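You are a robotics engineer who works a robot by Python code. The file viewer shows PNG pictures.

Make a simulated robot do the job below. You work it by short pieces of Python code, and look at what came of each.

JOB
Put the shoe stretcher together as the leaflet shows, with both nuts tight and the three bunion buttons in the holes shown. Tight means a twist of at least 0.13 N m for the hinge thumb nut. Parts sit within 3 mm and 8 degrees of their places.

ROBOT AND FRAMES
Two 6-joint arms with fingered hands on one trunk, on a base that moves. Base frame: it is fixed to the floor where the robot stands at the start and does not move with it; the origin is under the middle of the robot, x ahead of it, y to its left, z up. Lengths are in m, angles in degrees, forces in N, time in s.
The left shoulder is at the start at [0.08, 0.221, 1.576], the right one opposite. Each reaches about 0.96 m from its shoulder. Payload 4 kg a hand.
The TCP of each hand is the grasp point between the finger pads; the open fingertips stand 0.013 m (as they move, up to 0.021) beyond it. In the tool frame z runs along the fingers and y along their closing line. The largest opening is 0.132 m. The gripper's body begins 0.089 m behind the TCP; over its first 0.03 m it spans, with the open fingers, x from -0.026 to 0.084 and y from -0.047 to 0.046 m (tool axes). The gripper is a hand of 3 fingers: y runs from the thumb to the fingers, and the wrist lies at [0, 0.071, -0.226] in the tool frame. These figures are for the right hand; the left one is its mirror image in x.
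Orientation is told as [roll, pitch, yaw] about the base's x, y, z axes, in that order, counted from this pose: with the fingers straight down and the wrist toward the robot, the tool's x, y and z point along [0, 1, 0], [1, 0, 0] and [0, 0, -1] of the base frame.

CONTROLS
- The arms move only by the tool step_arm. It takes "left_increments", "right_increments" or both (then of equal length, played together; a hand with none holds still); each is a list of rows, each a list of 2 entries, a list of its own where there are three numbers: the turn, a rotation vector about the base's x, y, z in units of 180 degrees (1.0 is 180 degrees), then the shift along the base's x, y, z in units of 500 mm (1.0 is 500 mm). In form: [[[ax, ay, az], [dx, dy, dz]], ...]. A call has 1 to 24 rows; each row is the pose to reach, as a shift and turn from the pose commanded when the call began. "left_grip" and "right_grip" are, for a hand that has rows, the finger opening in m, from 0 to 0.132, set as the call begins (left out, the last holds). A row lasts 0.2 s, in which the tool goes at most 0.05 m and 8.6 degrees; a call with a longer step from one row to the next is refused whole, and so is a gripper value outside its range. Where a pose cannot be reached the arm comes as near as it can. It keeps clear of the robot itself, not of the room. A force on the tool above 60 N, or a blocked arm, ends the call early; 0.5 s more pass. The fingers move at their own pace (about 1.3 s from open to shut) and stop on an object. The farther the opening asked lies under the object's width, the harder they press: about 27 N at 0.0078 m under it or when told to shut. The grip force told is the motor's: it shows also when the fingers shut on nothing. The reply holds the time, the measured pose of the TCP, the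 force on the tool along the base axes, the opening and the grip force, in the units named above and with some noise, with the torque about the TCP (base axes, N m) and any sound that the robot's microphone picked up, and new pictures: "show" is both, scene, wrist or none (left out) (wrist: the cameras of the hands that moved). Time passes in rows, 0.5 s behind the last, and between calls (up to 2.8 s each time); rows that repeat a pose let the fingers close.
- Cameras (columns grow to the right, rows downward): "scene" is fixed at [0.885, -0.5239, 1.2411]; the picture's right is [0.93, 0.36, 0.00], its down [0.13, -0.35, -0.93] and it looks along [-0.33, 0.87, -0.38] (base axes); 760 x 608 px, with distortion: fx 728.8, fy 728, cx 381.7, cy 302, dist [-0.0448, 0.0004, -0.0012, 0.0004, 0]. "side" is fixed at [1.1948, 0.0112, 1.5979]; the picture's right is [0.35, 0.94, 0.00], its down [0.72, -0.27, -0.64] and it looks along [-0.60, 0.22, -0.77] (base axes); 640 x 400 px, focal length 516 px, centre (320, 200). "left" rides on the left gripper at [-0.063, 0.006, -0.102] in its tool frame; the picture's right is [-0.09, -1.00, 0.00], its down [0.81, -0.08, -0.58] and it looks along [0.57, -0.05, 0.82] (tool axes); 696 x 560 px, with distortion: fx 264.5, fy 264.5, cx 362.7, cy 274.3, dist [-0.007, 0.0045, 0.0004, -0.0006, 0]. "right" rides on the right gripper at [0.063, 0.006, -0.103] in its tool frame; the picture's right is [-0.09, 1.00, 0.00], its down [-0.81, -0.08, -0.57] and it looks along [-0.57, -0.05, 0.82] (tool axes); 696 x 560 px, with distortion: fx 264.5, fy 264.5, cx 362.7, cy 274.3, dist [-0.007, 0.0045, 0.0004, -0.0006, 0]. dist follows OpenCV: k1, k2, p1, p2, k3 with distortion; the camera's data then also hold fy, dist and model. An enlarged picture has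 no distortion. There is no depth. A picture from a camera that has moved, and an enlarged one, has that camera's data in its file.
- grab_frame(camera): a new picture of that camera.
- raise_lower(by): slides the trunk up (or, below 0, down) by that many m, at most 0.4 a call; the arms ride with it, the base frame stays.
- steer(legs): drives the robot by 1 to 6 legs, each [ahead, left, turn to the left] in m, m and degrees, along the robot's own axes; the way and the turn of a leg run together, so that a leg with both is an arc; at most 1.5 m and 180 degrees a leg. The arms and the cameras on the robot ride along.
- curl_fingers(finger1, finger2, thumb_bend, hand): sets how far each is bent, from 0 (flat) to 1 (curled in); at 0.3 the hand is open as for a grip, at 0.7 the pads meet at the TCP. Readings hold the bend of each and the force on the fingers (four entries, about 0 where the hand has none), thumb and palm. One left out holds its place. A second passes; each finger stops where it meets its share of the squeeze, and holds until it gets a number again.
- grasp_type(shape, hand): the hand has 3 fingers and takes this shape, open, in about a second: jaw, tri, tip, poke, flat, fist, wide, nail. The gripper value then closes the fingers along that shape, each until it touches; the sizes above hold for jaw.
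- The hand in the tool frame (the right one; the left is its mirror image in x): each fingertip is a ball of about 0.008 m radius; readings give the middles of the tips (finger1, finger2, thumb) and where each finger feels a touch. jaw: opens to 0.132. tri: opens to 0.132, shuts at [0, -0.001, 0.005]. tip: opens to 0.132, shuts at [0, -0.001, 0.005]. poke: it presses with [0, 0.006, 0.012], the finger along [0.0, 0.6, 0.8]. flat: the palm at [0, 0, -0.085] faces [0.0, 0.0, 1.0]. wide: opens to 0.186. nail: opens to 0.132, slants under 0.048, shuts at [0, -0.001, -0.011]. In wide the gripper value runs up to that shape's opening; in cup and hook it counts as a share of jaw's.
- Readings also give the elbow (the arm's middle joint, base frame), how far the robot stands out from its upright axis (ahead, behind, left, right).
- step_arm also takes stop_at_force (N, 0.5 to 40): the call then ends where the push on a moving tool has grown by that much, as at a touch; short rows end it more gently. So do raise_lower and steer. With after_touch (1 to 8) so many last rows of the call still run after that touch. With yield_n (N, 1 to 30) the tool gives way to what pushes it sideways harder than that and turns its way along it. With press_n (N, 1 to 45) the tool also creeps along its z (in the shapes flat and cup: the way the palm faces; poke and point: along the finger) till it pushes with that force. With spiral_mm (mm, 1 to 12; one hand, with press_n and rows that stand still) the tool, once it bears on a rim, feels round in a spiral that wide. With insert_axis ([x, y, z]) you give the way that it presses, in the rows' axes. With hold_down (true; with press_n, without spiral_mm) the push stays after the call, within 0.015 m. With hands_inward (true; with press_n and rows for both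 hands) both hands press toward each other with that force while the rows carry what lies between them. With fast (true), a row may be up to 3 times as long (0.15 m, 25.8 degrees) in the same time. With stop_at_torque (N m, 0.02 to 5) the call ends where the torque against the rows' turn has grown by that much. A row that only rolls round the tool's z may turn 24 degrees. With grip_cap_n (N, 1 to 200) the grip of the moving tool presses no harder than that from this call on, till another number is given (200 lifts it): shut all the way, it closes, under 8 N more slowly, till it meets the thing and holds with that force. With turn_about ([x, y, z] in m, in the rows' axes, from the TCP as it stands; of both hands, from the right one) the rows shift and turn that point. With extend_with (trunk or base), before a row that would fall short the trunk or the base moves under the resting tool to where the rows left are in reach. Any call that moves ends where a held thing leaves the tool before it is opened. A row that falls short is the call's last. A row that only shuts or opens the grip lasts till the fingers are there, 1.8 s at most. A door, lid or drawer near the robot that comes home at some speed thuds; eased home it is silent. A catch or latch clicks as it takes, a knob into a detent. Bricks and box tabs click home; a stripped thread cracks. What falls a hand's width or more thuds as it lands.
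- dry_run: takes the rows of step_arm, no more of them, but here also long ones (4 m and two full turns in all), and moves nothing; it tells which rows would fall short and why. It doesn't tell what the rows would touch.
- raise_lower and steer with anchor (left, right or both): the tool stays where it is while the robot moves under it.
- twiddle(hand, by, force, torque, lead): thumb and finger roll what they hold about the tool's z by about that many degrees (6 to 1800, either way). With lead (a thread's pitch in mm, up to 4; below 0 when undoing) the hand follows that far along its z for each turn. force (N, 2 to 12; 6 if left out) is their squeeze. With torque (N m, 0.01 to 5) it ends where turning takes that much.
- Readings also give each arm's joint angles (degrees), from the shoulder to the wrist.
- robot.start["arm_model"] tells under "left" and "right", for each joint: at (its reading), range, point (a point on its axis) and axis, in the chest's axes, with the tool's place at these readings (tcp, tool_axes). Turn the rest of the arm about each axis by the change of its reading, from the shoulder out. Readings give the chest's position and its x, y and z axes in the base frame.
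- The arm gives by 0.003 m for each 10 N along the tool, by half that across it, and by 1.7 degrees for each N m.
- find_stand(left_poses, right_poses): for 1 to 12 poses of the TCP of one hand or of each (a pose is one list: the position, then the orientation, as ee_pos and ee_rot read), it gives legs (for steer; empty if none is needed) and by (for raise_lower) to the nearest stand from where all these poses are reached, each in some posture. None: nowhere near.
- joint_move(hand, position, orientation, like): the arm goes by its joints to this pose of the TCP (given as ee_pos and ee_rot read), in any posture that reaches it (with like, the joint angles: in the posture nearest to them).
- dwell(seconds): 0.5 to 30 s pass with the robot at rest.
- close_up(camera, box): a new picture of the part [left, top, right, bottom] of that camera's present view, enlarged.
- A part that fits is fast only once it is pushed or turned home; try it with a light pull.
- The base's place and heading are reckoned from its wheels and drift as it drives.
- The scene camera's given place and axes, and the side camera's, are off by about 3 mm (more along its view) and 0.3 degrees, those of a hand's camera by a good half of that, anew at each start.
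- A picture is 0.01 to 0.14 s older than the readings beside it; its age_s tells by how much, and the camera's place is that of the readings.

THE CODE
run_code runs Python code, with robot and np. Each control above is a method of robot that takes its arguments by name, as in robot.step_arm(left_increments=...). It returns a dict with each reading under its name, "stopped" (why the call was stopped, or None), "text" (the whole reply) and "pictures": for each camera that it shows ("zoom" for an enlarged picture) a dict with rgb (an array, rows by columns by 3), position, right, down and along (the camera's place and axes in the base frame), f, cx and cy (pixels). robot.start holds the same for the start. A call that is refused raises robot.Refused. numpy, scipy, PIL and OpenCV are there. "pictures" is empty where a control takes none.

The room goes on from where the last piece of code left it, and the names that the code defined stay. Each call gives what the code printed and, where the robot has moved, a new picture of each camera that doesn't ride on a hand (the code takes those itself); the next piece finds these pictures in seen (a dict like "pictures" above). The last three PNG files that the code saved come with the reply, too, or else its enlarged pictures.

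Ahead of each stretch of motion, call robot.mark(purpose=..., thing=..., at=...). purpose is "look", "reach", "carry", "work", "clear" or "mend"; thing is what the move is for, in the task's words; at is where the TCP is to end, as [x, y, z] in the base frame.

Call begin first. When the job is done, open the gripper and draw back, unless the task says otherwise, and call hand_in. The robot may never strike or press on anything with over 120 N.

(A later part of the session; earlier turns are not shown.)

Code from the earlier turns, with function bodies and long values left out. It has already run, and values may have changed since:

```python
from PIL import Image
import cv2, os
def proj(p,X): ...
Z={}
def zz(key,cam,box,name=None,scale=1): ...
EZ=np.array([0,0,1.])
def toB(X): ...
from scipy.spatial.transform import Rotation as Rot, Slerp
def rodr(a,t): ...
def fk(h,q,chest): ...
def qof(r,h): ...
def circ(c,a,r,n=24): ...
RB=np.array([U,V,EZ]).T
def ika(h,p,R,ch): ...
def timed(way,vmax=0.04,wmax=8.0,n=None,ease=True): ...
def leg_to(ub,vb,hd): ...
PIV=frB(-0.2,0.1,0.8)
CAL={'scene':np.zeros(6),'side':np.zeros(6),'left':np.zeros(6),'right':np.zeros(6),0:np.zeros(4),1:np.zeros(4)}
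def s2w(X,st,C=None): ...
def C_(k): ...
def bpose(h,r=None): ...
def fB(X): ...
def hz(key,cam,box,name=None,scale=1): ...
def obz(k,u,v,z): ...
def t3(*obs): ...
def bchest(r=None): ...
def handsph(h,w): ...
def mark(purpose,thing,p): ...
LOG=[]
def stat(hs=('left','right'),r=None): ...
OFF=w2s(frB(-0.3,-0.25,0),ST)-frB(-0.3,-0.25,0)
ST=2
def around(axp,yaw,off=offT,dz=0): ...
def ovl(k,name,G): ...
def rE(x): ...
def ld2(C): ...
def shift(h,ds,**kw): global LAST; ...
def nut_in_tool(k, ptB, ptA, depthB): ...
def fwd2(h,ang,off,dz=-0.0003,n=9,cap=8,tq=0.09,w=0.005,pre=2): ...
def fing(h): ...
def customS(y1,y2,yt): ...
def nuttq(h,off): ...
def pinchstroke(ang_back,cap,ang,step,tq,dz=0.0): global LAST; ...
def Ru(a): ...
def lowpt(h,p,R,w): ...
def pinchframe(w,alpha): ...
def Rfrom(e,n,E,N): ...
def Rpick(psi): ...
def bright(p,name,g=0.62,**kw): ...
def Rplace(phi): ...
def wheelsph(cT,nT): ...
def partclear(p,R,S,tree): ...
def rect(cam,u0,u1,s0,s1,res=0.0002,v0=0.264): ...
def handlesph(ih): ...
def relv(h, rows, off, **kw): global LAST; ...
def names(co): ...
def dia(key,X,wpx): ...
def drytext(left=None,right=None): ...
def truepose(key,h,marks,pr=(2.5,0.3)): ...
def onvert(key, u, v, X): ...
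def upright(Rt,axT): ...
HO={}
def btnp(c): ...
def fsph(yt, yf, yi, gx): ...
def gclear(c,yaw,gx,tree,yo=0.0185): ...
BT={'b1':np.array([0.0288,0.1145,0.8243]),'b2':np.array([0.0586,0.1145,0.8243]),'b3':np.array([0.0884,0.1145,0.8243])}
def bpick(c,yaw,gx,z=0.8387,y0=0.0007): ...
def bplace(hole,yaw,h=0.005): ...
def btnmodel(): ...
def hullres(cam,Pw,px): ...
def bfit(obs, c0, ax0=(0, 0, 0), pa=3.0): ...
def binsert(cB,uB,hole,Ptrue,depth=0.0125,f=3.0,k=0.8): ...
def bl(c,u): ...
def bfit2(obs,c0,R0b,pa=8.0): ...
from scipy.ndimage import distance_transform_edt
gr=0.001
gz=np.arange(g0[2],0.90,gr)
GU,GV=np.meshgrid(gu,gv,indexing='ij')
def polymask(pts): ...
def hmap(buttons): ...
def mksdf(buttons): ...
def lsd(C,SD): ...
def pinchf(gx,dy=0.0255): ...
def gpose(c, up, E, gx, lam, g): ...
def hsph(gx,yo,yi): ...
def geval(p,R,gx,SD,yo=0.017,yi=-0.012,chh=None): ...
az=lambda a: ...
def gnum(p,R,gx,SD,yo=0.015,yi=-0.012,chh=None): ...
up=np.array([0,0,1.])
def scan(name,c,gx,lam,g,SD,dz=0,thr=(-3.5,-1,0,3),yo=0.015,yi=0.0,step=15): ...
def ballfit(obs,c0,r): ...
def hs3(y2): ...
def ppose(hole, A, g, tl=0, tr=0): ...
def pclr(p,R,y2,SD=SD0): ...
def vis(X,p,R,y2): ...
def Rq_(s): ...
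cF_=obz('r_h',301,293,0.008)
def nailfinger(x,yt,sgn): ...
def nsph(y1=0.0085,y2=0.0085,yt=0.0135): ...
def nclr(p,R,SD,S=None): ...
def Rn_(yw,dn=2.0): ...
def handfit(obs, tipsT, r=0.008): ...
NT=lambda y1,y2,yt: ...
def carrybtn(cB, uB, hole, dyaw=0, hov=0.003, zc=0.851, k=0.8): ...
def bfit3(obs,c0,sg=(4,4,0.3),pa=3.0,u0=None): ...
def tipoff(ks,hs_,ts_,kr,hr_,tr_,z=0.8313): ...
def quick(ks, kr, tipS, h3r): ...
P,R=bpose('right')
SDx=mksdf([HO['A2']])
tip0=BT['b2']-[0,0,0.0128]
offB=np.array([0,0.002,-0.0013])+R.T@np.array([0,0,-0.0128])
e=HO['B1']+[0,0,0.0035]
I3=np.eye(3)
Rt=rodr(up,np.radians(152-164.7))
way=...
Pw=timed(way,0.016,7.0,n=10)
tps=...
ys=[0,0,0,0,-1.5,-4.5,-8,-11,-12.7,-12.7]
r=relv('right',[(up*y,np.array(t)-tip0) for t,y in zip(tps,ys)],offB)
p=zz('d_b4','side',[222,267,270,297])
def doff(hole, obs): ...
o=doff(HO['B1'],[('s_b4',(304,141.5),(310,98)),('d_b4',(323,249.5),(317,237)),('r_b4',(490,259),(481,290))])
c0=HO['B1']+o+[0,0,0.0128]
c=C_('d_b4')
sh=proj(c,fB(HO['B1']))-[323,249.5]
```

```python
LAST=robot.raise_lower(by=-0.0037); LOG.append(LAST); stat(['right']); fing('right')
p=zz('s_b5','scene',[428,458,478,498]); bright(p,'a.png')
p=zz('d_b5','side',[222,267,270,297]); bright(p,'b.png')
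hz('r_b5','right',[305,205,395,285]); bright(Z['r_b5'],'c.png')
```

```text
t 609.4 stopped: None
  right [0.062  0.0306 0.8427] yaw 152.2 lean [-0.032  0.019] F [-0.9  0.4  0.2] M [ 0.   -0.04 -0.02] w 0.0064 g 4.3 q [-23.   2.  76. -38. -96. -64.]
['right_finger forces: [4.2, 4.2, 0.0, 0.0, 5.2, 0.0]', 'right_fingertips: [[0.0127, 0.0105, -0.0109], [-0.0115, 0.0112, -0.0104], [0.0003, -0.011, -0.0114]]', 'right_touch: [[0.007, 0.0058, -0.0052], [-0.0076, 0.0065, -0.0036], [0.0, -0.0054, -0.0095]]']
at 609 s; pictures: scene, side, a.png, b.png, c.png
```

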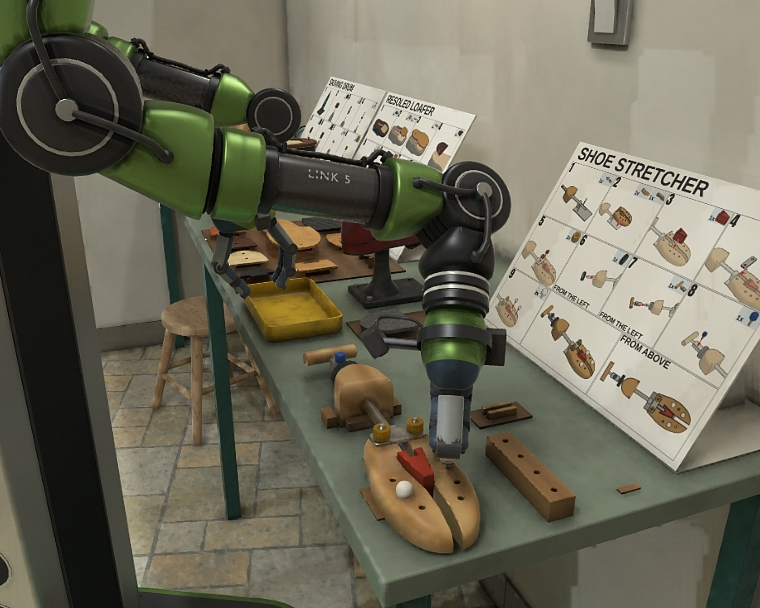

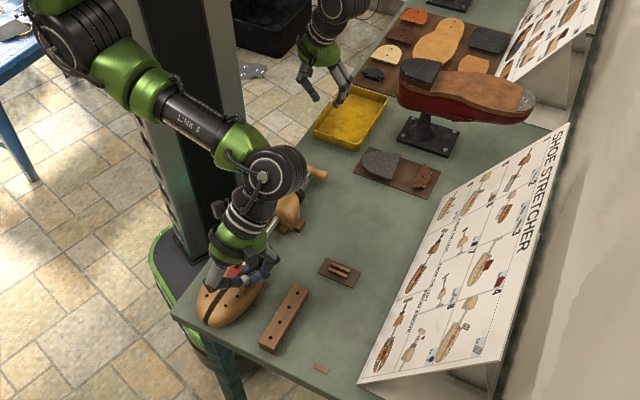

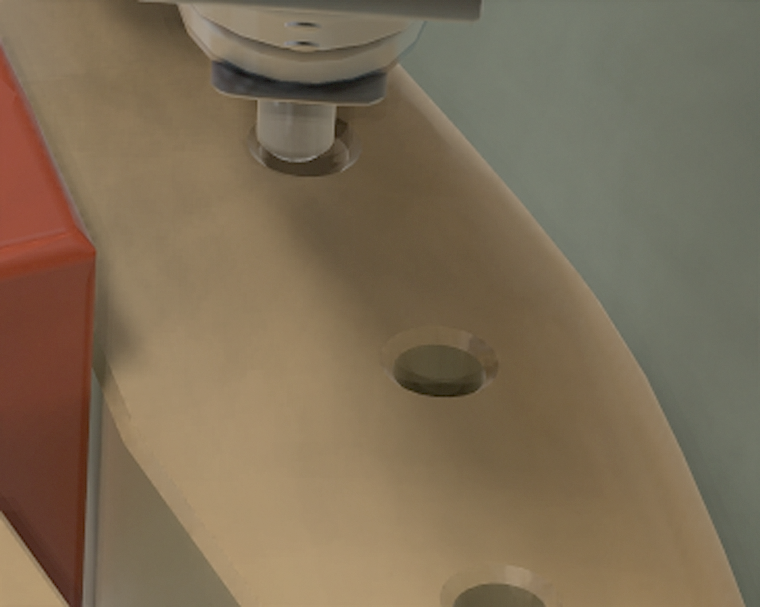

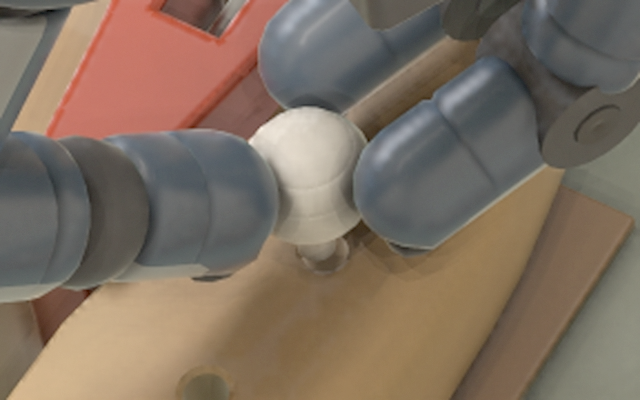

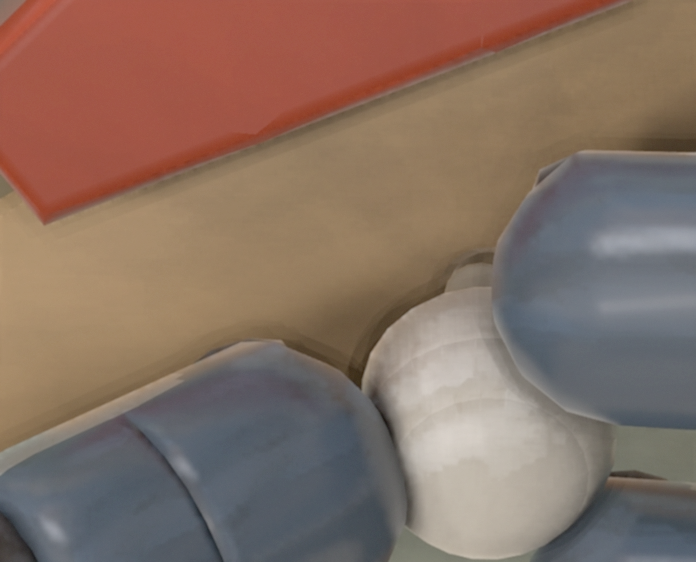

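```python
o=doff(HO['B1'],[('s_b5',(304,141.5),(295.5,141)),('d_b5',(323,249.5),(318,246))])
if np.linalg.norm(o[:2])<0.001:
    LAST=robot.raise_lower(by=-0.0065,stop_at_force=6); LOG.append(LAST); stat(['right']); fing('right')
    p=zz('s_b6','scene',[428,452,478,492]); bright(p,'a.png')
    p=zz('d_b6','side',[222,267,270,297]); bright(p,'b.png')
    hz('r_b6','right',[305,205,395,285]); bright(Z['r_b6'],'c.png')
```

```text
tip-hole mm [ 0.03 -0.68  0.27] res [-0.04 -0.04  0.01  0.06]
t 610.8 stopped: None
  right [0.0609 0.0314 0.8356] yaw 152.2 lean [-0.032  0.019] F [-1.5  0.   0.4] M [-0.01  0.02  0.02] w 0.0053 g 4.9 q [-23.   2.  76. -38. -96. -64.]
['right_finger forces: [3.8, 3.5, 0.1, 0.0, 3.2, 0.1]', 'right_fingertips: [[0.0125, 0.0098, -0.0108], [-0.0115, 0.0112, -0.0104], [-0.0001, -0.0116, -0.012]]', 'right_touch: [[0.0068, 0.0055, -0.0043], [-0.0068, 0.0054, -0.0039], [0.0004, -0.0059, -0.0099]]']
at 611 s; pictures: scene, side, a.png, b.png, c.png
```

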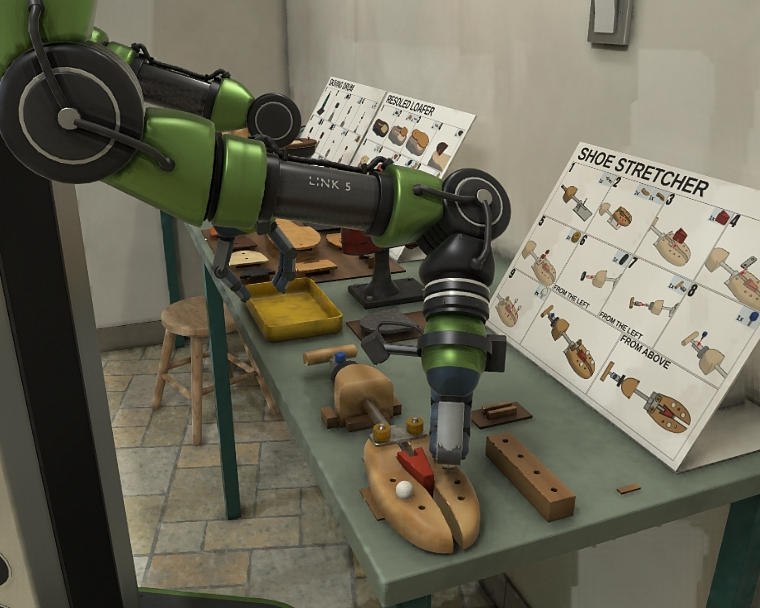

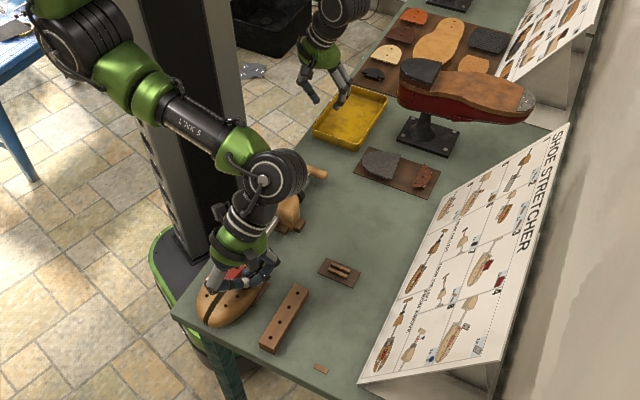

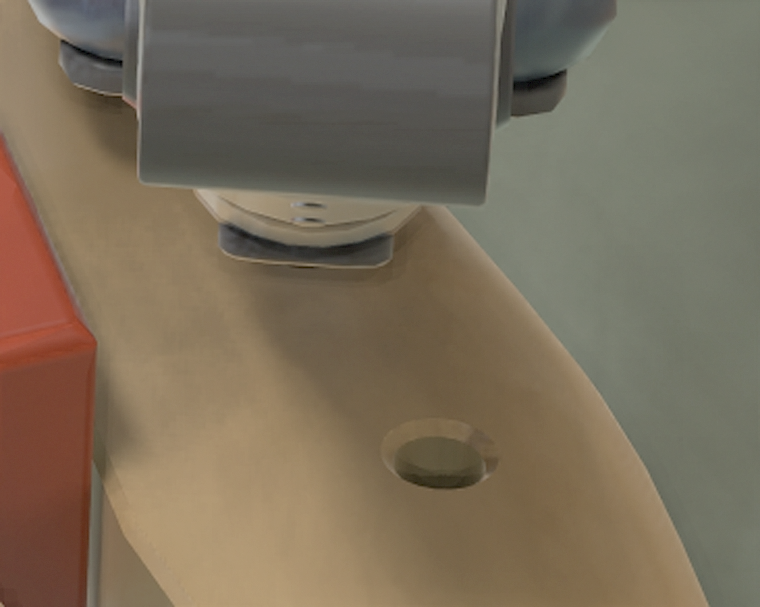

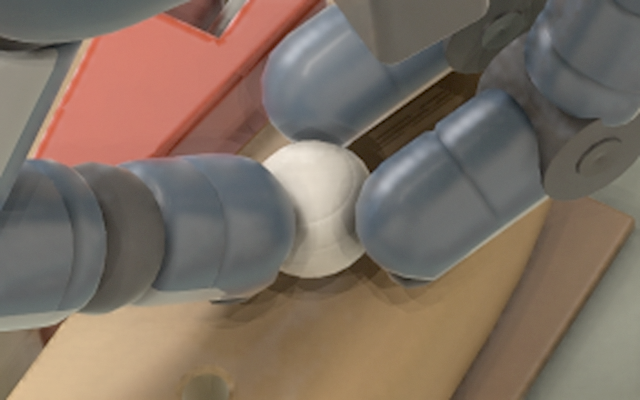

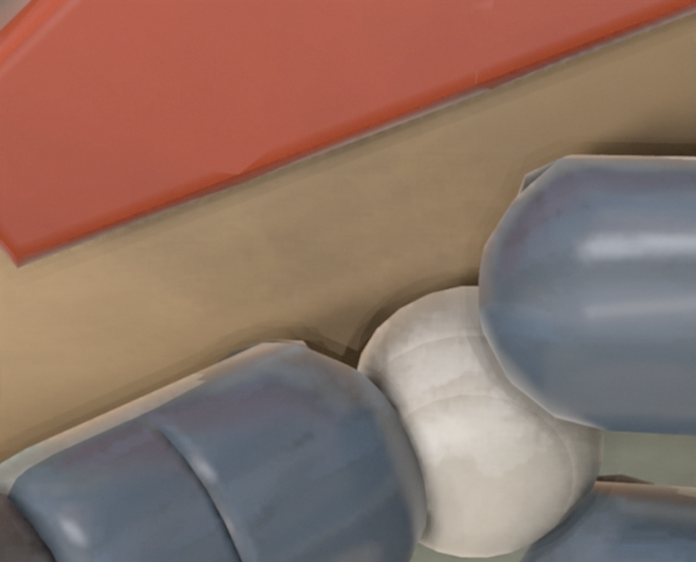

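```python
mark('clear','bunion button',np.r_[HO['B1'][:2],0.885])
r=shift('right',[[0,0,0],[0,0,0],[0,0,0.0005],[0,0,0.004],[0,0,0.014],[0.002,-0.004,0.032],[0.004,-0.012,0.05]],right_grip=0.017,grip_cap_n=200); fing('right')
ch=bchest()
p=zz('s_b7','scene',[375,435,485,523]); bright(p,'a.png')
p=zz('d_b7','side',[190,250,290,330]); bright(p,'b.png')
g=robot.grab_frame(camera='right')['pictures']['right']; bright(g,'c.png')
```

```text
t 613.4 stopped: None
  right [0.0661 0.018  0.8853] yaw 152.2 lean [-0.032  0.017] F [ 0.2 -0.2 -0.3] M [0.02 0.01 0.01] w 0.0178 g 0.0 q [ -22.   -2.   88.  -39. -102.  -71.]
['right_finger forces: [0.1, 0.0, 0.1, 0.0, 0.0, 0.0]', 'right_fingertips: [[0.0122, 0.0178, -0.0113], [-0.0121, 0.0171, -0.0106], [-0.0004, -0.0184, -0.0123]]']
at 613 s; pictures: scene, side, a.png, b.png, c.png
```

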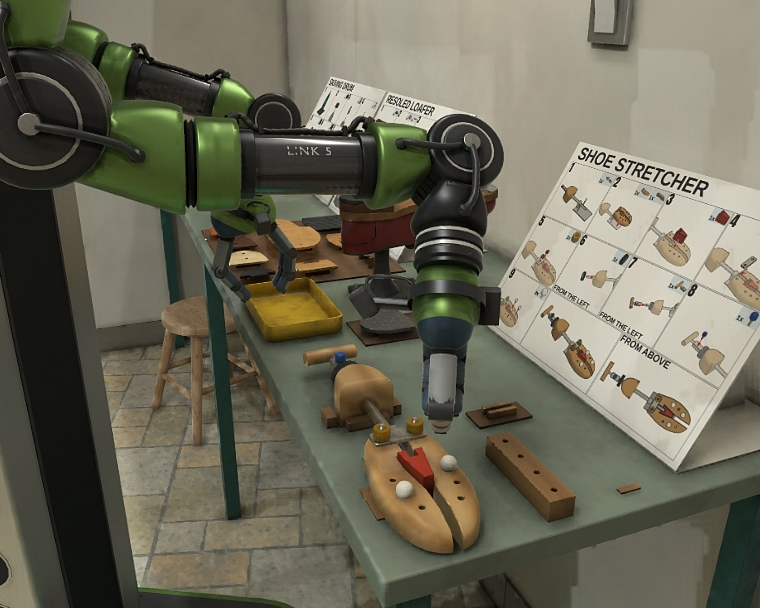

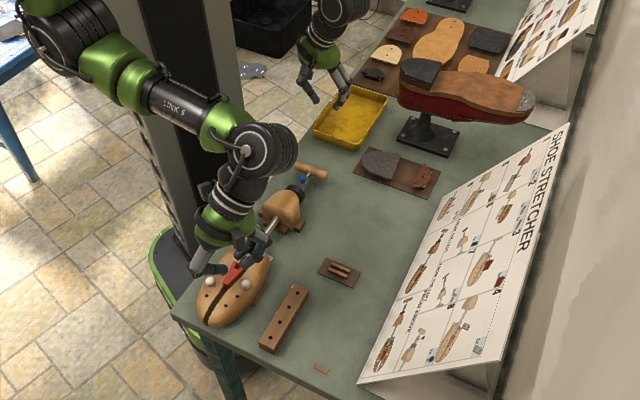

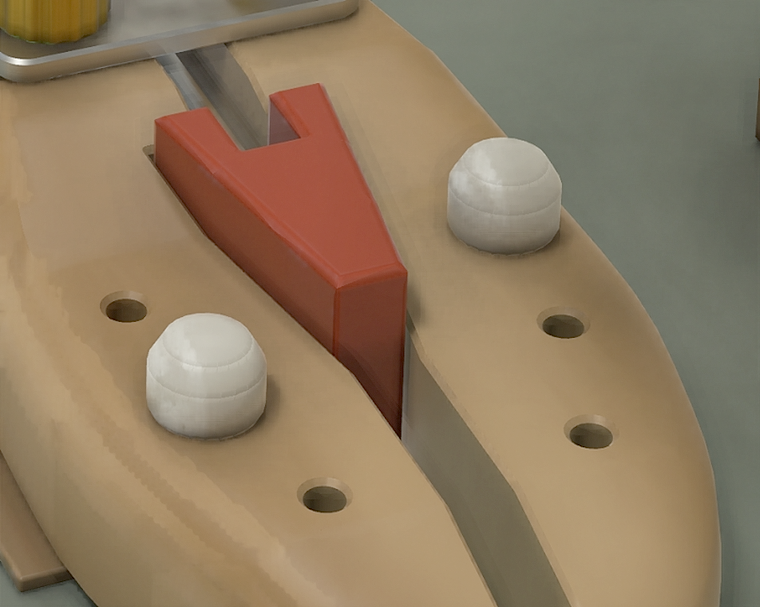

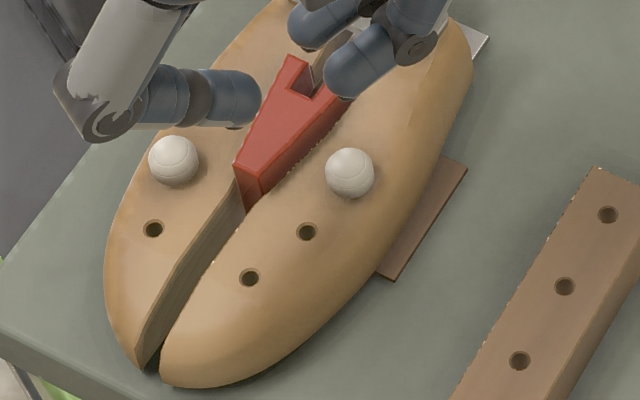

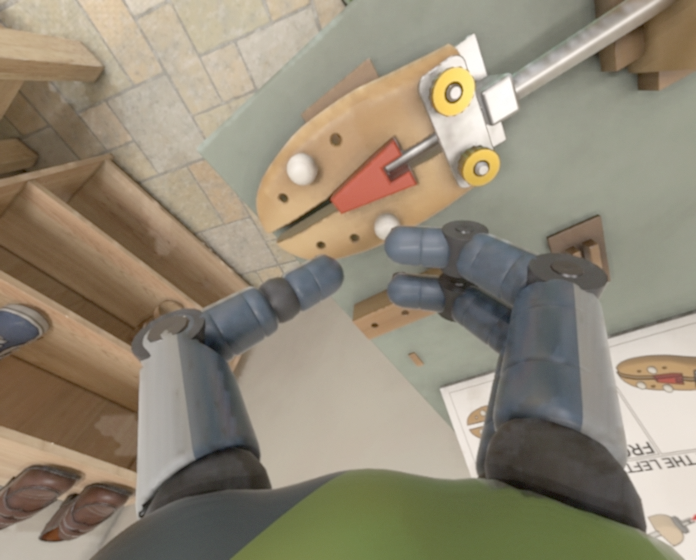

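```python
p=zz('s_c1','scene',[460,385,540,449]); bright(p,'a.png')
p=zz('d_c1','side',[312,250,368,290]); bright(p,'b.png')
p=zz('s_c2','scene',[410,470,500,560]); bright(p,'c.png')
p=zz('d_c2','side',[195,282,251,327]); bright(p,'d.png')
```

```text
at 613 s; pictures: b.png, c.png, d.png
```

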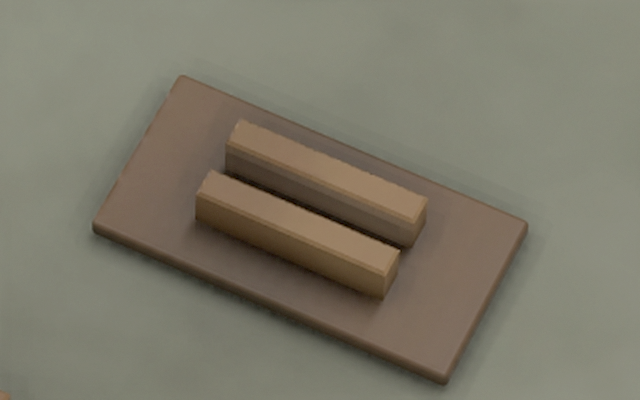

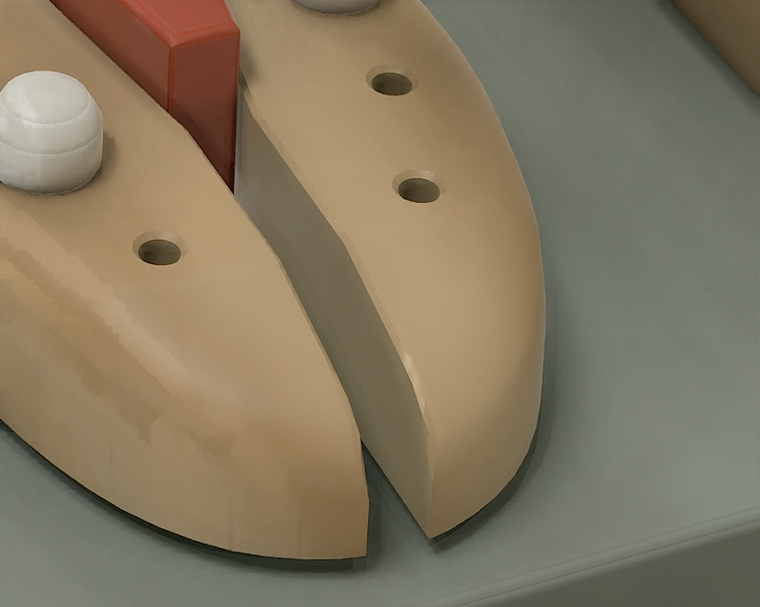

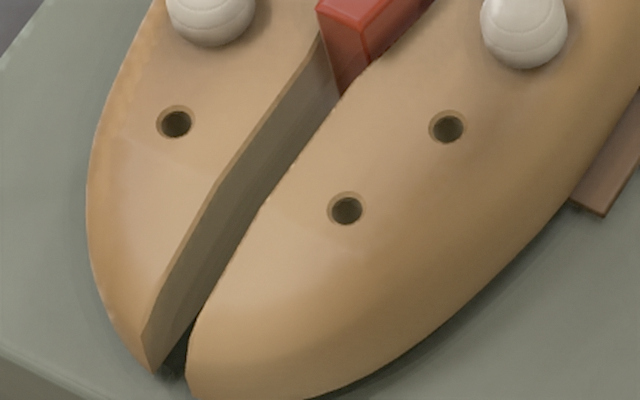

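View a.png

```text
The path a.png is not an absolute path, it should start with `/`. Maybe you meant /a.png?
```

```python
bright(Z['s_c1'],'a.png')
def floormap(keys,u0=-0.9,u1=1.2,v0=-1.2,v1=0.6,res=0.003,z=0.0):
    us=np.arange(u0,u1,res); vs=np.arange(v1,v0,-res); UU,VV=np.meshgrid(us,vs); Pw=fB(np.zeros(3))+np.c_[UU.ravel(),VV.ravel(),np.full(UU.size,z)]@RB.T
    out=np.zeros((*UU.shape,3),np.uint8)
    for k in keys:
        c=Z[k]; q=proj(c,Pw); fr=((Pw-c['position'])@np.array(c['along']))/np.linalg.norm(Pw-c['position'],axis=1)>0.45; im=np.asarray(c['rgb']).astype(np.uint8)
        m=(fr&(q[:,0]>0)&(q[:,0]<im.shape[1]-1)&(q[:,1]>0)&(q[:,1]<im.shape[0]-1)).reshape(UU.shape)
        w=cv2.remap(im,q[:,0].reshape(UU.shape).astype(np.float32),q[:,1].reshape(UU.shape).astype(np.float32),cv2.INTER_LINEAR); out[m]=w[m]
    T=lambda u,v:(int((u-u0)/res),int((v1-v)/res))
    for u in np.arange(np.ceil(u0*5)/5,u1,0.2): cv2.line(out,T(u,v0),T(u,v1),(0,255,255),1); cv2.putText(out,'%.1f'%u,(T(u,0)[0]+2,12),0,0.4,(255,0,0))
    for v in np.arange(np.ceil(v0*5)/5,v1,0.2): cv2.line(out,T(u0,v),T(u1,v),(0,255,255),1); cv2.putText(out,'%.1f'%v,(2,T(0,v)[1]-2),0,0.4,(255,0,0))
    cv2.circle(out,T(*cF_[:2]),5,(255,0,255),1); return out,T
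Z['r_full']=robot.grab_frame(camera='right')['pictures']['right']; Z['d_full']=robot.grab_frame(camera='side')['pictures']['side']; Z['l_full']=robot.grab_frame(camera='left')['pictures']['left']
m,T=floormap(['r_full','d_full','r_i']); rb=toB(np.array([*LAST['robot x, y, heading'][:2],0])); print('robot in bench',rb.round(3),'heading',LAST['robot x, y, heading'][2]-np.degrees(np.arctan2(RB[1,0],RB[0,0])))
cv2.circle(m,T(*rb[:2]),100,(255,0,0),1); Image.fromarray(m).save('b.png')
m,T=floormap(['r_full']); Image.fromarray(m).save('c.png')
```

```text
robot in bench [-0.272 -0.285  0.   ] heading 62.9
at 613 s; pictures: a.png, b.png, c.png
```

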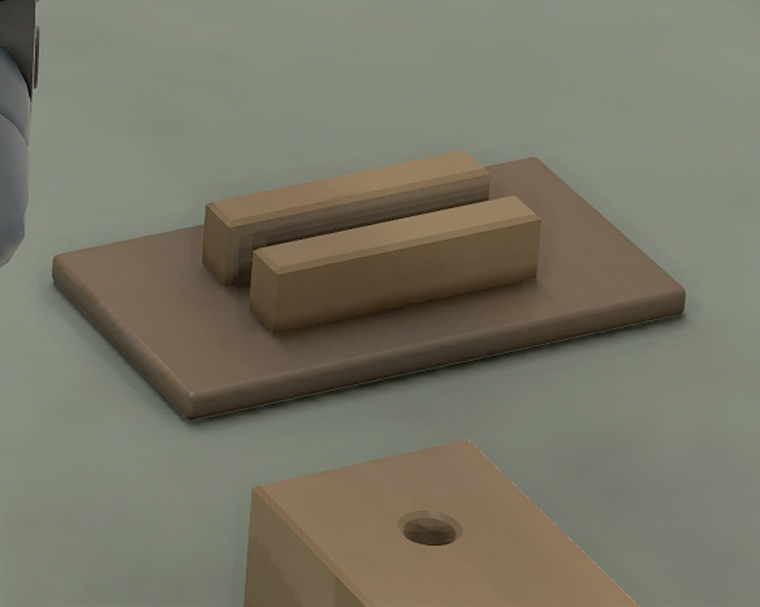

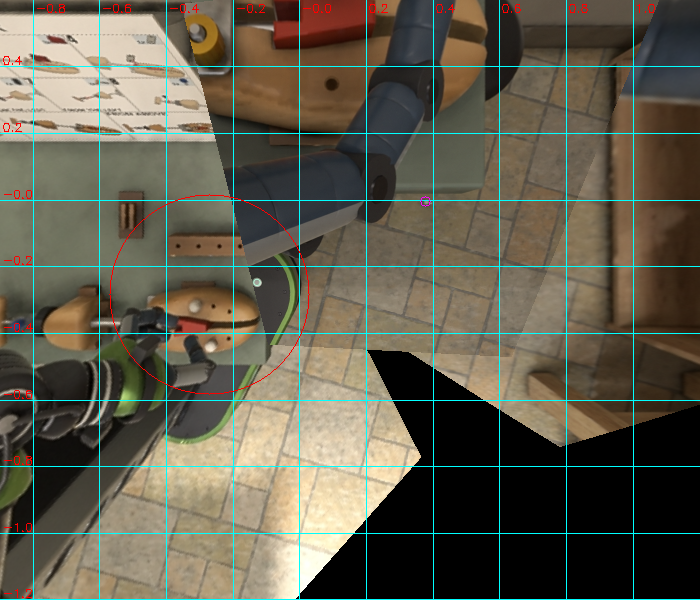

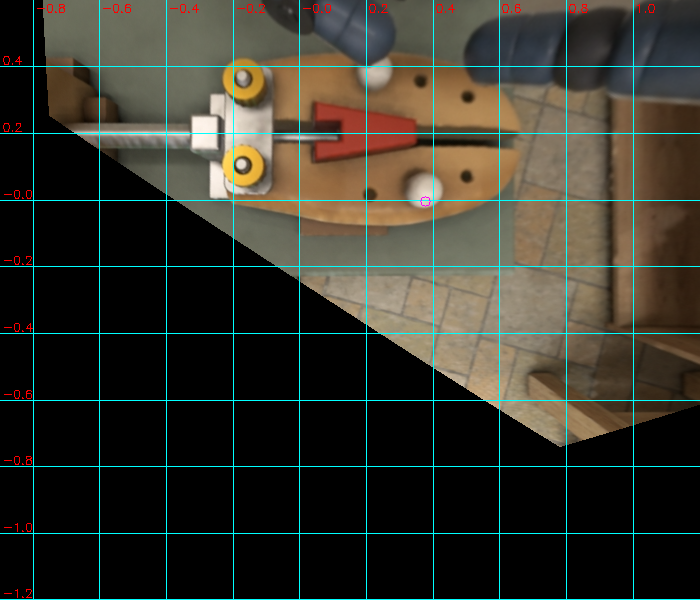

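```python
for nm,a,b in(('A kink',(281,260),(217,183)),('B kink',(343,245),(263,203)),('A end',(349,402),(141,333)),('B end',(412,385),(190,340))): 
    X,e=t3(('s_c2',*a),('d_c2',*b)); print(nm,X.round(4),e)
print([obz('s_c2',*a,0.8313).round(4).tolist() for a in((188,131),(281,260),(243,100),(343,245))])
print(ch[0].round(3),ch[1].round(3)); print('start left',robot.start['left_ee_pos'],robot.start['left_ee_rot'],robot.start['left_joint angles'],'right',robot.start['right_ee_pos'],robot.start['right_joint angles'])
RNG=np.array([r_ for i,r_ in enumerate(robot.start['arm_model']['right']['range']) if i!=2])
def mg(q): return -99 if q is None else float(np.minimum(q-RNG[:,0],RNG[:,1]-q).min())
def pinT(f):
    # pinch frame of the nail shape for finger f: centre, stem direction, in the tool
    sx=1 if f==1 else -1; T_=np.array([0,-0.0125,-0.0117]); F_=np.array([sx*0.012,0.0125,-0.011]); e=(F_-T_); e[2]=0; e/=np.linalg.norm(e); st=np.array([sx*e[1],-abs(e[0]),0]); return (F_+T_)/2+[0,0,0.002],st
def lpose(c,stemAz,T,f,rho=0):
    # c: middle of the head's cylinder; stem toward stemAz, T degrees below level
    c0,st=pinT(f); sd=az(stemAz)*np.cos(np.radians(T))-up*np.sin(np.radians(T)); dn=-az(stemAz)*np.sin(np.radians(T))-up*np.cos(np.radians(T))
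    R=rodr(sd,np.radians(rho))@Rfrom(st,np.array([0,0,1.]),sd,dn); return c-R@c0,R
def chs(ub,vb,hd,z): return (np.array([ub,vb,z]),rodr(up,np.radians(hd)))
res_=[]
for f in(1,2):
  for sa in(0,180):
    best=[]
    for ub in np.arange(-0.1,0.41,0.05):
      for vb in(-0.42,-0.46,-0.5,-0.55):
        for hd in(45,60,75,90,105,120):
            pf,Rf_=lpose(cF_,-15,0,f); a=max((mg(ika('right',pf,Rf_,chs(ub,vb,hd,z))),z) for z in(0.76,0.8,0.84))
            ps_,Rs_=lpose(np.array([0.105,0.004,0.842]),sa,65,f); R3=Rn_(100); p3=np.array([0.105,0.013,0.832])
            b=max((min(mg(ika('right',ps_,Rs_,chs(ub,vb,hd,z))),mg(ika('right',p3,R3,chs(ub,vb,hd,z)))),z) for z in(1.56,1.5,1.44,1.38,1.3))
            best.append((round(min(a[0],b[0]),1),round(ub,2),vb,hd,round(a[0]),a[1],round(b[0]),b[1]))
    best.sort(reverse=True); print('finger',f,'stem az',sa); [print('   ',b) for b in best[:5]]
```

```text
A kink [ 0.1119 -0.0018  0.8309] [0.3, 0.3]
B kink [0.1112 0.0078 0.8302] [0.3, 0.3]
A end [ 0.1385 -0.0019  0.825 ] [3.1, 3.1]
B end [0.1363 0.0074 0.8243] [1.9, 1.9]
[[0.0828, -0.0017, 0.8313], [0.1127, -0.002, 0.8313], [0.0791, 0.0085, 0.8313], [0.1129, 0.0072, 0.8313]]
[-0.272 -0.276  1.544] [[ 0.464 -0.886  0.   ]
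 [ 0.886  0.464  0.   ]
 [-0.     0.     1.   ]]
start left [0.4418, 0.5934, 0.9858] [-0.1, 0.1, 0.1] [40.9, 31.8, 0.0, 53.8, -27.6, -115.2, -46.1] right [0.6029, -0.0742, 0.9852] [-13.9, 42.9, 0.0, 34.3, 9.9, -115.8, 15.0]
finger 1 stem az 0
    (17.5, np.float64(0.3), -0.42, 120, 57, 0.84, 17, 1.56)
    (16.2, np.float64(-0.05), -0.55, 105, 34, 0.8, 16, 1.56)
    (14.4, np.float64(0.35), -0.46, 120, 54, 0.8, 14, 1.5)
    (13.0, np.float64(0.3), -0.42, 105, 55, 0.8, 13, 1.5)
    (11.3, np.float64(-0.1), -0.42, 75, 26, 0.8, 11, 1.56)
finger 1 stem az 180
    (0.9, np.float64(-0.1), -0.46, 120, 27, 0.84, 1, 1.56)
    (0.3, np.float64(-0.1), -0.42, 120, 22, 0.8, 0, 1.56)
    (0.0, np.float64(-0.1), -0.42, 105, 10, 0.84, 0, 1.56)
    (-0.3, np.float64(-0.05), -0.46, 120, 7, 0.84, 0, 1.56)
    (-1.0, np.float64(-0.05), -0.42, 120, 24, 0.84, -1, 1.56)
finger 2 stem az 0
    (17.5, np.float64(0.3), -0.42, 120, 25, 0.84, 17, 1.56)
    (14.4, np.float64(0.35), -0.46, 120, 18, 0.8, 14, 1.5)
    (13.8, np.float64(0.25), -0.46, 120, 28, 0.84, 14, 1.56)
    (13.2, np.float64(0.2), -0.42, 105, 29, 0.84, 13, 1.56)
    (13.0, np.float64(0.3), -0.42, 105, 18, 0.8, 13, 1.5)
finger 2 stem az 180
    (3.1, np.float64(-0.05), -0.42, 90, 20, 0.76, 3, 1.56)
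    (2.8, np.float64(-0.1), -0.42, 90, 26, 0.76, 3, 1.56)
    (2.4, np.float64(0.0), -0.46, 105, 23, 0.8, 2, 1.56)
    (2.2, np.float64(0.05), -0.5, 120, 27, 0.8, 2, 1.56)
    (1.9, np.float64(-0.1), -0.46, 105, 25, 0.76, 2, 1.56)
at 613 s; pictures: none, as the robot has not moved
```

```python
def nailfinger(x,yt,sgn):
    if sgn>0: t=np.array([x,yt,-0.011]); dip=np.array([x,yt+0.0225,-0.024]); pip=np.array([x,yt*0.8+0.040,-0.052]); fr=0.0055
    else: t=np.array([x,-yt,-0.0117]); dip=np.array([x,-yt-0.018,-0.0255]); pip=np.array([x,-yt*0.9-0.043,-0.047]); fr=0.0038
    b=np.array([x,sgn*0.031,-0.09]); S=[]
    for a,c,ra,rc in((b,pip,0.011,0.012),(pip,dip,0.011,0.0095),(dip,t,0.0088,0.0083)):
        for s in np.linspace(0,1,5): S.append([*(a+(c-a)*s),ra+(rc-ra)*s])
    S+=[[x+s*0.006,dip[1],dip[2],0.009] for s in(-1,1)]+[[x+s*0.006,pip[1],pip[2],0.011] for s in(-1,1)]
    S+=[[x+s*0.0045,sgn*(yt+d),z,0.001] for s in(-1,1) for d,z in((-fr+0.001,-0.0042),(-fr+0.003,-0.0024),(0.004,-0.003))]
    return S
def mksdf2(buttons):
    Hm=hmap(buttons); toe=(Hm>0.81)&(Hm<0.8314)&(GV<0.06)&(GU>0.112); Hm=np.where(toe,Hm-(GU-0.112)*0.2,Hm)
    Hm=np.where((GU>0.078)&(GU<0.15)&(abs(GV-0.0029)<0.004),0.8005,Hm); occ=gz[None,None,:]<=Hm[:,:,None]
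    return ((distance_transform_edt(~occ)-distance_transform_edt(occ)-0.5*np.sign(~occ*1.0-0.5))*gr).astype(np.float32)
SDf=mksdf2([HO['A2'],HO['B1']]); cS=np.array([0.104,0.0029,0.8313])
print('V pick at the gap',[(yw,nclr(np.r_[(cS-Rn_(yw)@[0,0.002,0])[:2],0.8297+0.002],Rn_(yw),SDf,nsph(0.017,0.017,0.018))) for yw in range(0,360,15)])
print('B3',[(yw,nclr(np.r_[(HO['B3']-Rn_(yw)@[0,0.002,0])[:2],0.8297+0.006],Rn_(yw),SDf,nsph(0.017,0.017,0.018))) for yw in range(0,360,15)])
for f in(1,2):
    for T in(55,65,75):
        for rho in(-10,0,10):
            p_,R_=lpose(np.array([0.101,0.0029,0.8313+0.012]),0,T,f,rho); S1=nsph(*((0.0125,0.005,0.0125) if f==1 else (0.005,0.0125,0.0125))); S2=nsph(0.017,0.017,0.018)
            print('f',f,'T',T,'rho',rho,nclr(p_,R_,SDf,S1),nclr(p_,R_,SDf,S2),end=' | ')
        print()
for f in(1,2):
  best=[]
  for ub in np.arange(-0.05,0.29,0.05):
    for vb in(-0.44,-0.48,-0.52,-0.56):
      for hd in(60,75,90,105,120):
        pf,Rf_=lpose(cF_,-15,0,f); a=max((mg(ika('right',pf,Rf_,chs(ub,vb,hd,z))),z) for z in(0.76,0.8,0.84,0.88))
        ps_,Rs_=lpose(np.array([0.101,0.003,0.843]),0,65,f); p3=np.array([0.105,0.013,0.832])
        b=max((min(mg(ika('right',ps_,Rs_,chs(ub,vb,hd,z))),mg(ika('right',p3,Rn_(yw),chs(ub,vb,hd,z)))),z,yw) for z in(1.56,1.5,1.44,1.38) for yw in(105,300,315,330))
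        best.append((round(min(a[0],b[0]),1),round(float(ub),2),vb,hd,a[1],b[1],b[2],[ika('right',*x,chs(ub,vb,hd,z)).round().astype(int).tolist() if min(a[0],b[0])>0 else None for x,z in(((pf,Rf_),a[1]),((ps_,Rs_),b[1]),((p3,Rn_(b[2])),b[1]))]))
  best.sort(key=lambda b:-b[0]); print('finger',f); [print('   ',b) for b in best[:8]]
```

```text
V pick at the gap [(0, -1.5), (15, -0.4), (30, 1.1), (45, -1.1), (60, -0.3), (75, 1.1), (90, 1.1), (105, 1.1), (120, 0.5), (135, -3.2), (150, -3.9), (165, -2.4), (180, 0.0), (195, -3.4), (210, -3.8), (225, -2.2), (240, -1.5), (255, -3.6), (270, -2.2), (285, 1.0), (300, 1.1), (315, 1.1), (330, 1.1), (345, -1.2)]
B3 [(0, 6.1), (15, 5.6), (30, 4.4), (45, 5.2), (60, 5.1), (75, 5.1), (90, 5.1), (105, 5.1), (120, 5.1), (135, 5.1), (150, 5.1), (165, 3.8), (180, 2.3), (195, 3.5), (210, 5.1), (225, 2.9), (240, 2.3), (255, 5.0), (270, 5.1), (285, 5.1), (300, 5.1), (315, 5.1), (330, 5.1), (345, 5.6)]
f 1 T 55 rho -10 -0.5 -1.5 | f 1 T 55 rho 0 2.4 0.5 | f 1 T 55 rho 10 1.3 2.4 | 
f 1 T 65 rho -10 -3.4 -3.9 | f 1 T 65 rho 0 -0.6 -1.1 | f 1 T 65 rho 10 1.9 1.6 | 
f 1 T 75 rho -10 -6.2 -6.8 | f 1 T 75 rho 0 -4.1 -4.6 | f 1 T 75 rho 10 -2.3 -2.7 | 
f 2 T 55 rho -10 1.3 2.5 | f 2 T 55 rho 0 2.4 0.5 | f 2 T 55 rho 10 -0.0 -1.5 | 
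f 2 T 65 rho -10 2.2 2.3 | f 2 T 65 rho 0 -0.2 -0.2 | f 2 T 65 rho 10 -2.9 -2.9 | 
f 2 T 75 rho -10 -2.0 -1.8 | f 2 T 75 rho 0 -3.7 -3.5 | f 2 T 75 rho 10 -5.7 -5.5 | 
finger 1
    (32.6, 0.15, -0.52, 75, 0.76, 1.38, 330, [[-22, 22, 38, -47, -41, -101], [-28, 12, 74, 39, -44, -138], [-39, 23, 75, 26, -64, 139]])
    (32.0, 0.15, -0.56, 90, 0.76, 1.38, 330, [[-6, 17, 46, -44, -42, -105], [-12, 9, 79, 39, -45, -138], [-24, 19, 80, 26, -66, 140]])
    (31.5, 0.1, -0.44, 75, 0.76, 1.38, 330, [[-16, 5, 63, -39, -43, -115], [-23, -2, 92, 40, -49, -140], [-37, 8, 95, 26, -70, 140]])
    (31.4, 0.15, -0.44, 60, 0.76, 1.38, 330, [[-37, 17, 45, -44, -43, -104], [-43, 9, 79, 38, -44, -137], [-54, 19, 79, 26, -65, 141]])
    (30.7, 0.15, -0.56, 105, 0.76, 1.38, 330, [[12, 6, 62, -40, -43, -113], [5, -1, 90, 39, -48, -139], [-8, 9, 94, 25, -69, 141]])
    (30.5, 0.1, -0.48, 90, 0.76, 1.38, 330, [[1, 1, 67, -38, -42, -117], [-7, -5, 95, 41, -50, -141], [-22, 4, 100, 26, -71, 140]])
    (30.3, 0.1, -0.48, 75, 0.76, 1.38, 330, [[-16, 12, 53, -41, -41, -113], [-22, 5, 84, 41, -49, -142], [-35, 13, 88, 27, -69, 138]])
    (30.1, 0.2, -0.44, 60, 0.76, 1.44, 330, [[-44, 19, 42, -46, -46, -97], [-49, 14, 61, 43, -31, -142], [-59, 24, 62, 26, -52, 140]])
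finger 2
    (25.7, 0.25, -0.44, 120, 0.84, 1.56, 300, [[22, 9, 40, -2, -89, -2], [9, 8, 47, 48, -87, -44], [-21, -4, 78, -24, -37, -144]])
    (22.7, 0.2, -0.44, 120, 0.84, 1.56, 330, [[31, 8, 41, -7, -89, -9], [18, 5, 50, 43, -92, -48], [-7, -9, 83, 25, -37, 143]])
    (21.6, 0.2, -0.48, 120, 0.84, 1.56, 330, [[31, 19, 24, -7, -83, -8], [19, 14, 39, 43, -91, -51], [-3, -4, 78, 28, -39, 137]])
    (20.8, 0.25, -0.48, 105, 0.8, 1.5, 330, [[3, 23, 27, 1, -91, 1], [-7, 19, 43, 49, -91, -38], [-25, 8, 75, 19, -44, 151]])
    (19.5, 0.1, -0.44, 105, 0.8, 1.56, 330, [[25, 11, 46, -13, -96, -17], [13, 13, 39, 37, -95, -56], [-8, -8, 82, 35, -44, 125]])
    (19.0, 0.25, -0.52, 120, 0.8, 1.5, 330, [[24, 19, 35, -3, -93, -3], [13, 15, 50, 46, -96, -39], [-6, 3, 81, 22, -47, 147]])
    (18.9, 0.25, -0.48, 120, 0.84, 1.56, 330, [[23, 21, 21, -2, -82, -2], [12, 17, 33, 47, -85, -48], [-10, 1, 73, 23, -36, 146]])
    (18.6, 0.15, -0.48, 90, 0.76, 1.5, 330, [[-2, 27, 30, -6, -96, -8], [-11, 29, 26, 43, -93, -49], [-28, 8, 74, 28, -49, 136]])
at 613 s; pictures: none, as the robot has not moved
```

```python
print(CAL,ST,OFF,PIV)
m,T=floormap(['l_full','d_full'],u0=-1.5,u1=0.6); Image.fromarray(m).save('b.png'); bright(Z['l_full'],'a.png')
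```

```text
{'scene': array([ 1.1131, -0.5136,  0.9992,  0.1255,  0.0992, -0.533 ]), 'side': array([-0.3782, -0.4973,  0.5123, -0.1496,  0.2532, -0.0884]), 'left': array([ 1.8026, -0.5132,  0.3527, -0.0565,  0.2109,  0.1374]), 'right': array([-1.5634,  0.1719, -3.3853, -0.1683, -0.1199, -0.051 ]), 0: array([-0.4633, -0.7296,  0.2611, -0.018 ]), 1: array([ 3.0496,  3.0861, -0.1947, -0.045 ]), 2: array([ 7.0958, -2.0504, -0.092 , -0.4384])} 2 [-0.003  -0.0036  0.    ] [0.6124 0.2898 0.8   ]
at 613 s; pictures: b.png, a.png
```

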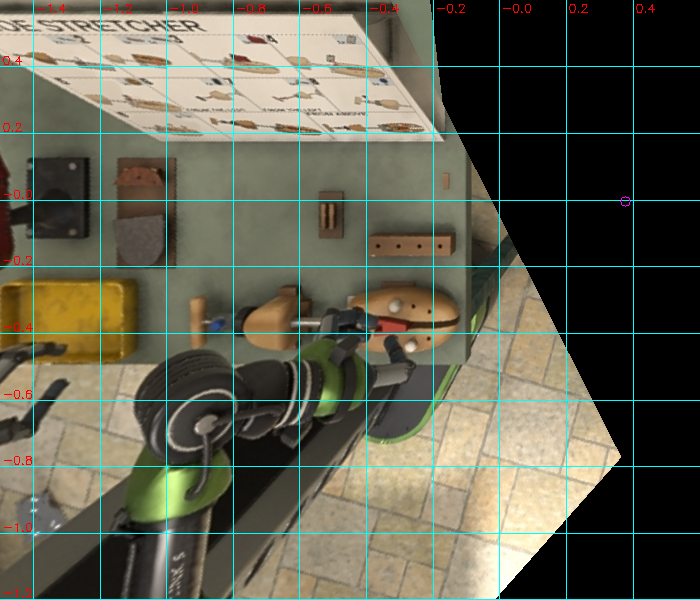

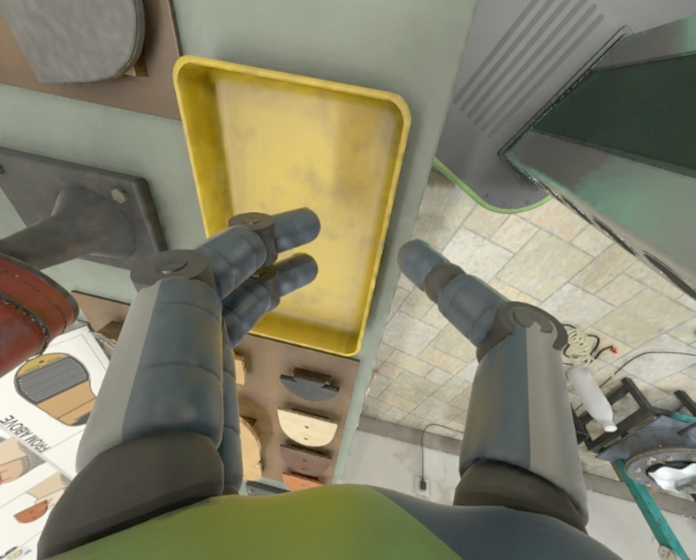

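```python
SN=(0.10,-0.49,80)
for z in(0.76,0.8,0.84):
    pf,Rf_=lpose(cF_,-15,0,1); q=ika('right',pf,Rf_,chs(*SN,z)); print(z,None if q is None else q.round())
for z in(1.57,1.54,1.5,1.45):
    ps_,Rs_=lpose(np.array([0.101,0.003,0.843]),0,62,1,8); print(z,[None if q is None else q.round().astype(int).tolist() for q in [ika('right',ps_,Rs_,chs(*SN,z))]+[ika('right',np.array([0.105,0.013,0.832]),Rn_(yw),chs(*SN,z)) for yw in(105,120,285)]])
qL=np.array(qof(LAST,'left')); print(qL)
for qt in([62,-22,108,10,-95,20],[65,-15,105,10,-90,20],[70,-10,105,5,-85,20]):
    p_,R_,pts,_=fk('left',np.array(qt,float),chs(*SN,0.78)); print(qt,p_.round(3),'r',np.hypot(*(p_[:2]-SN[:2])).round(2),'z axis',R_[:,2].round(2),'elbow',pts[2].round(2),'wrist',pts[4].round(2))
leg=leg_to(*SN); print(leg)
x0,y0,h0=*rb[:2],62.9; pl0=bpose('left')[0]; pr0=bpose('right')[0]; P_=np.array([x0,y0]); 
for i in range(11):
    hh=h0+leg[2]*i/10; Rh=rodr(up,np.radians(hh-h0))[:2,:2]
    if i%2==0: print(P_.round(3),round(hh),'leg ahead %.3f'%((np.array([0.125,-0.03])-P_)@az(hh)[:2]),'L',(P_+Rh@(pl0[:2]-[x0,y0])).round(3),'R',(P_+Rh@(pr0[:2]-[x0,y0])).round(3))
    P_=P_+rodr(up,np.radians(hh+leg[2]/20))[:2,:2]@np.array(leg[:2])/10
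print(pl0,LAST['stands out'])
```

```text
0.76 [ -11.   10.   56.  -40.  -41. -114.]
0.8 [ -11.   16.   39.  -50.  -33. -101.]
0.84 None
1.57 [[-20, 15, 36, 97, -20, 155], None, None, [-38, 16, 51, -19, -28, -153]]
1.54 [[-20, 9, 51, 72, -21, -179], None, None, [-38, 13, 61, -15, -34, -157]]
1.5 [[-20, 4, 64, 53, -25, -158], None, None, [-38, 11, 71, -13, -42, -160]]
1.45 [[-20, 1, 77, 40, -32, -143], [-35, 44, 25, 7, -111, 10], [-37, 45, 24, -2, -111, -3], [-38, 10, 81, -11, -50, -163]]
[  10.2  -41.6  114.1   10.5 -100.6   19.8]
[62, -22, 108, 10, -95, 20] [-0.321 -0.195  0.127] r 0.51 z axis [-0.42  0.24 -0.88] elbow [-0.02 -0.44  0.42] wrist [-0.29 -0.23  0.36]
[65, -15, 105, 10, -90, 20] [-0.399 -0.16   0.151] r 0.6 z axis [-0.54  0.28 -0.79] elbow [-0.05 -0.41  0.41] wrist [-0.33 -0.22  0.37]
[70, -10, 105, 5, -85, 20] [-0.489 -0.168  0.196] r 0.67 z axis [-0.71  0.23 -0.66] elbow [-0.08 -0.39  0.4 ] wrist [-0.38 -0.22  0.4 ]
[-0.29926951615245884, -0.35076445657593425, 76.42660884466048]
[-0.272 -0.285] 63 leg ahead 0.408 L [-0.398 -0.042] R [0.066 0.018]
[-0.226 -0.365] 78 leg ahead 0.399 L [-0.411 -0.164] R [0.02  0.017]
[-0.161 -0.429] 93 leg ahead 0.381 L [-0.392 -0.284] R [-0.023  0.004]
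[-0.08  -0.474] 109 leg ahead 0.355 L [-0.342 -0.396] R [-0.062 -0.021]
[ 0.009 -0.497] 124 leg ahead 0.322 L [-0.264 -0.49 ] R [-0.093 -0.054]
[ 0.101 -0.495] 139 leg ahead 0.285 L [-0.165 -0.56 ] R [-0.114 -0.095]
[-0.3979 -0.0423  0.8634] [0.468, 0.29, 0.304, 0.314]
at 613 s; pictures: none, as the robot has not moved
```

```python
def bstand():
    x,y,a=LAST['robot x, y, heading']; P=toB(s2w(np.array([x,y,0.]),ST)); return P[0],P[1],a+CAL[ST][3]-np.degrees(np.arctan2(RB[1,0],RB[0,0]))
def legB(ub,vb,hd):
    x,y,a=bstand(); th=np.radians(hd-a); d=rodr(up,np.radians(-a))[:2,:2]@np.array([ub-x,vb-y])
    Vm=np.eye(2) if abs(th)<1e-4 else np.array([[np.sin(th)/th,-(1-np.cos(th))/th],[(1-np.cos(th))/th,np.sin(th)/th]])
    s=np.linalg.solve(Vm,d); return [float(s[0]),float(s[1]),float(np.degrees(th))]
SN=(0.10,-0.48,80); leg=legB(*SN); print(bstand(),leg)
x0,y0,h0=bstand(); P_=np.array([x0,y0])
for i in range(11):
    hh=h0+leg[2]*i/10; Rh=rodr(up,np.radians(hh-h0))[:2,:2]
    print(P_.round(3),round(hh),'leg ahead %.3f'%((np.array([0.125,-0.03])-P_)@az(hh)[:2]),'L',(P_+Rh@(pl0[:2]-[x0,y0])).round(3),'R',(P_+Rh@(pr0[:2]-[x0,y0])).round(3))
    P_=P_+rodr(up,np.radians(hh+leg[2]/20))[:2,:2]@np.array(leg[:2])/10
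Pl,Rl_=bpose('left'); S=handsph('left',0.037); C=Pl+S[:,:3]@Rl_.T; print('left hand extent',(C-S[:,3:]).min(0).round(3),(C+S[:,3:]).max(0).round(3)); m=C[:,2]-S[:,3]<0.87; print('low parts',(C[m]-S[m,3:]).min(0).round(3),(C[m]+S[m,3:]).max(0).round(3))
```

```text
(np.float64(-0.26876007344943503), np.float64(-0.28053607891056753), np.float64(62.46162058971345)) [-0.07048076888180678, -0.41494724175861875, 17.538379410286552]
[-0.269 -0.281] 62 leg ahead 0.404 L [-0.398 -0.042] R [0.066 0.018]
[-0.235 -0.305] 64 leg ahead 0.405 L [-0.371 -0.071] R [0.091 0.003]
[-0.2   -0.329] 66 leg ahead 0.406 L [-0.344 -0.099] R [ 0.116 -0.011]
[-0.165 -0.352] 68 leg ahead 0.408 L [-0.315 -0.127] R [ 0.141 -0.024]
[-0.129 -0.374] 69 leg ahead 0.411 L [-0.286 -0.153] R [ 0.167 -0.037]
[-0.092 -0.394] 71 leg ahead 0.415 L [-0.256 -0.179] R [ 0.193 -0.048]
[-0.055 -0.414] 73 leg ahead 0.420 L [-0.225 -0.203] R [ 0.22  -0.059]
[-0.017 -0.432] 75 leg ahead 0.425 L [-0.194 -0.227] R [ 0.247 -0.069]
[ 0.022 -0.449] 76 leg ahead 0.432 L [-0.161 -0.249] R [ 0.274 -0.078]
[ 0.061 -0.465] 78 leg ahead 0.439 L [-0.128 -0.271] R [ 0.302 -0.087]
[ 0.1  -0.48] 80 leg ahead 0.448 L [-0.095 -0.292] R [ 0.329 -0.094]
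left hand extent [-0.44  -0.12   0.845] [-0.307  0.013  1.108]
low parts [-0.422 -0.101  0.845] [-0.377  0.005  0.889]
at 613 s; pictures: none, as the robot has not moved
```

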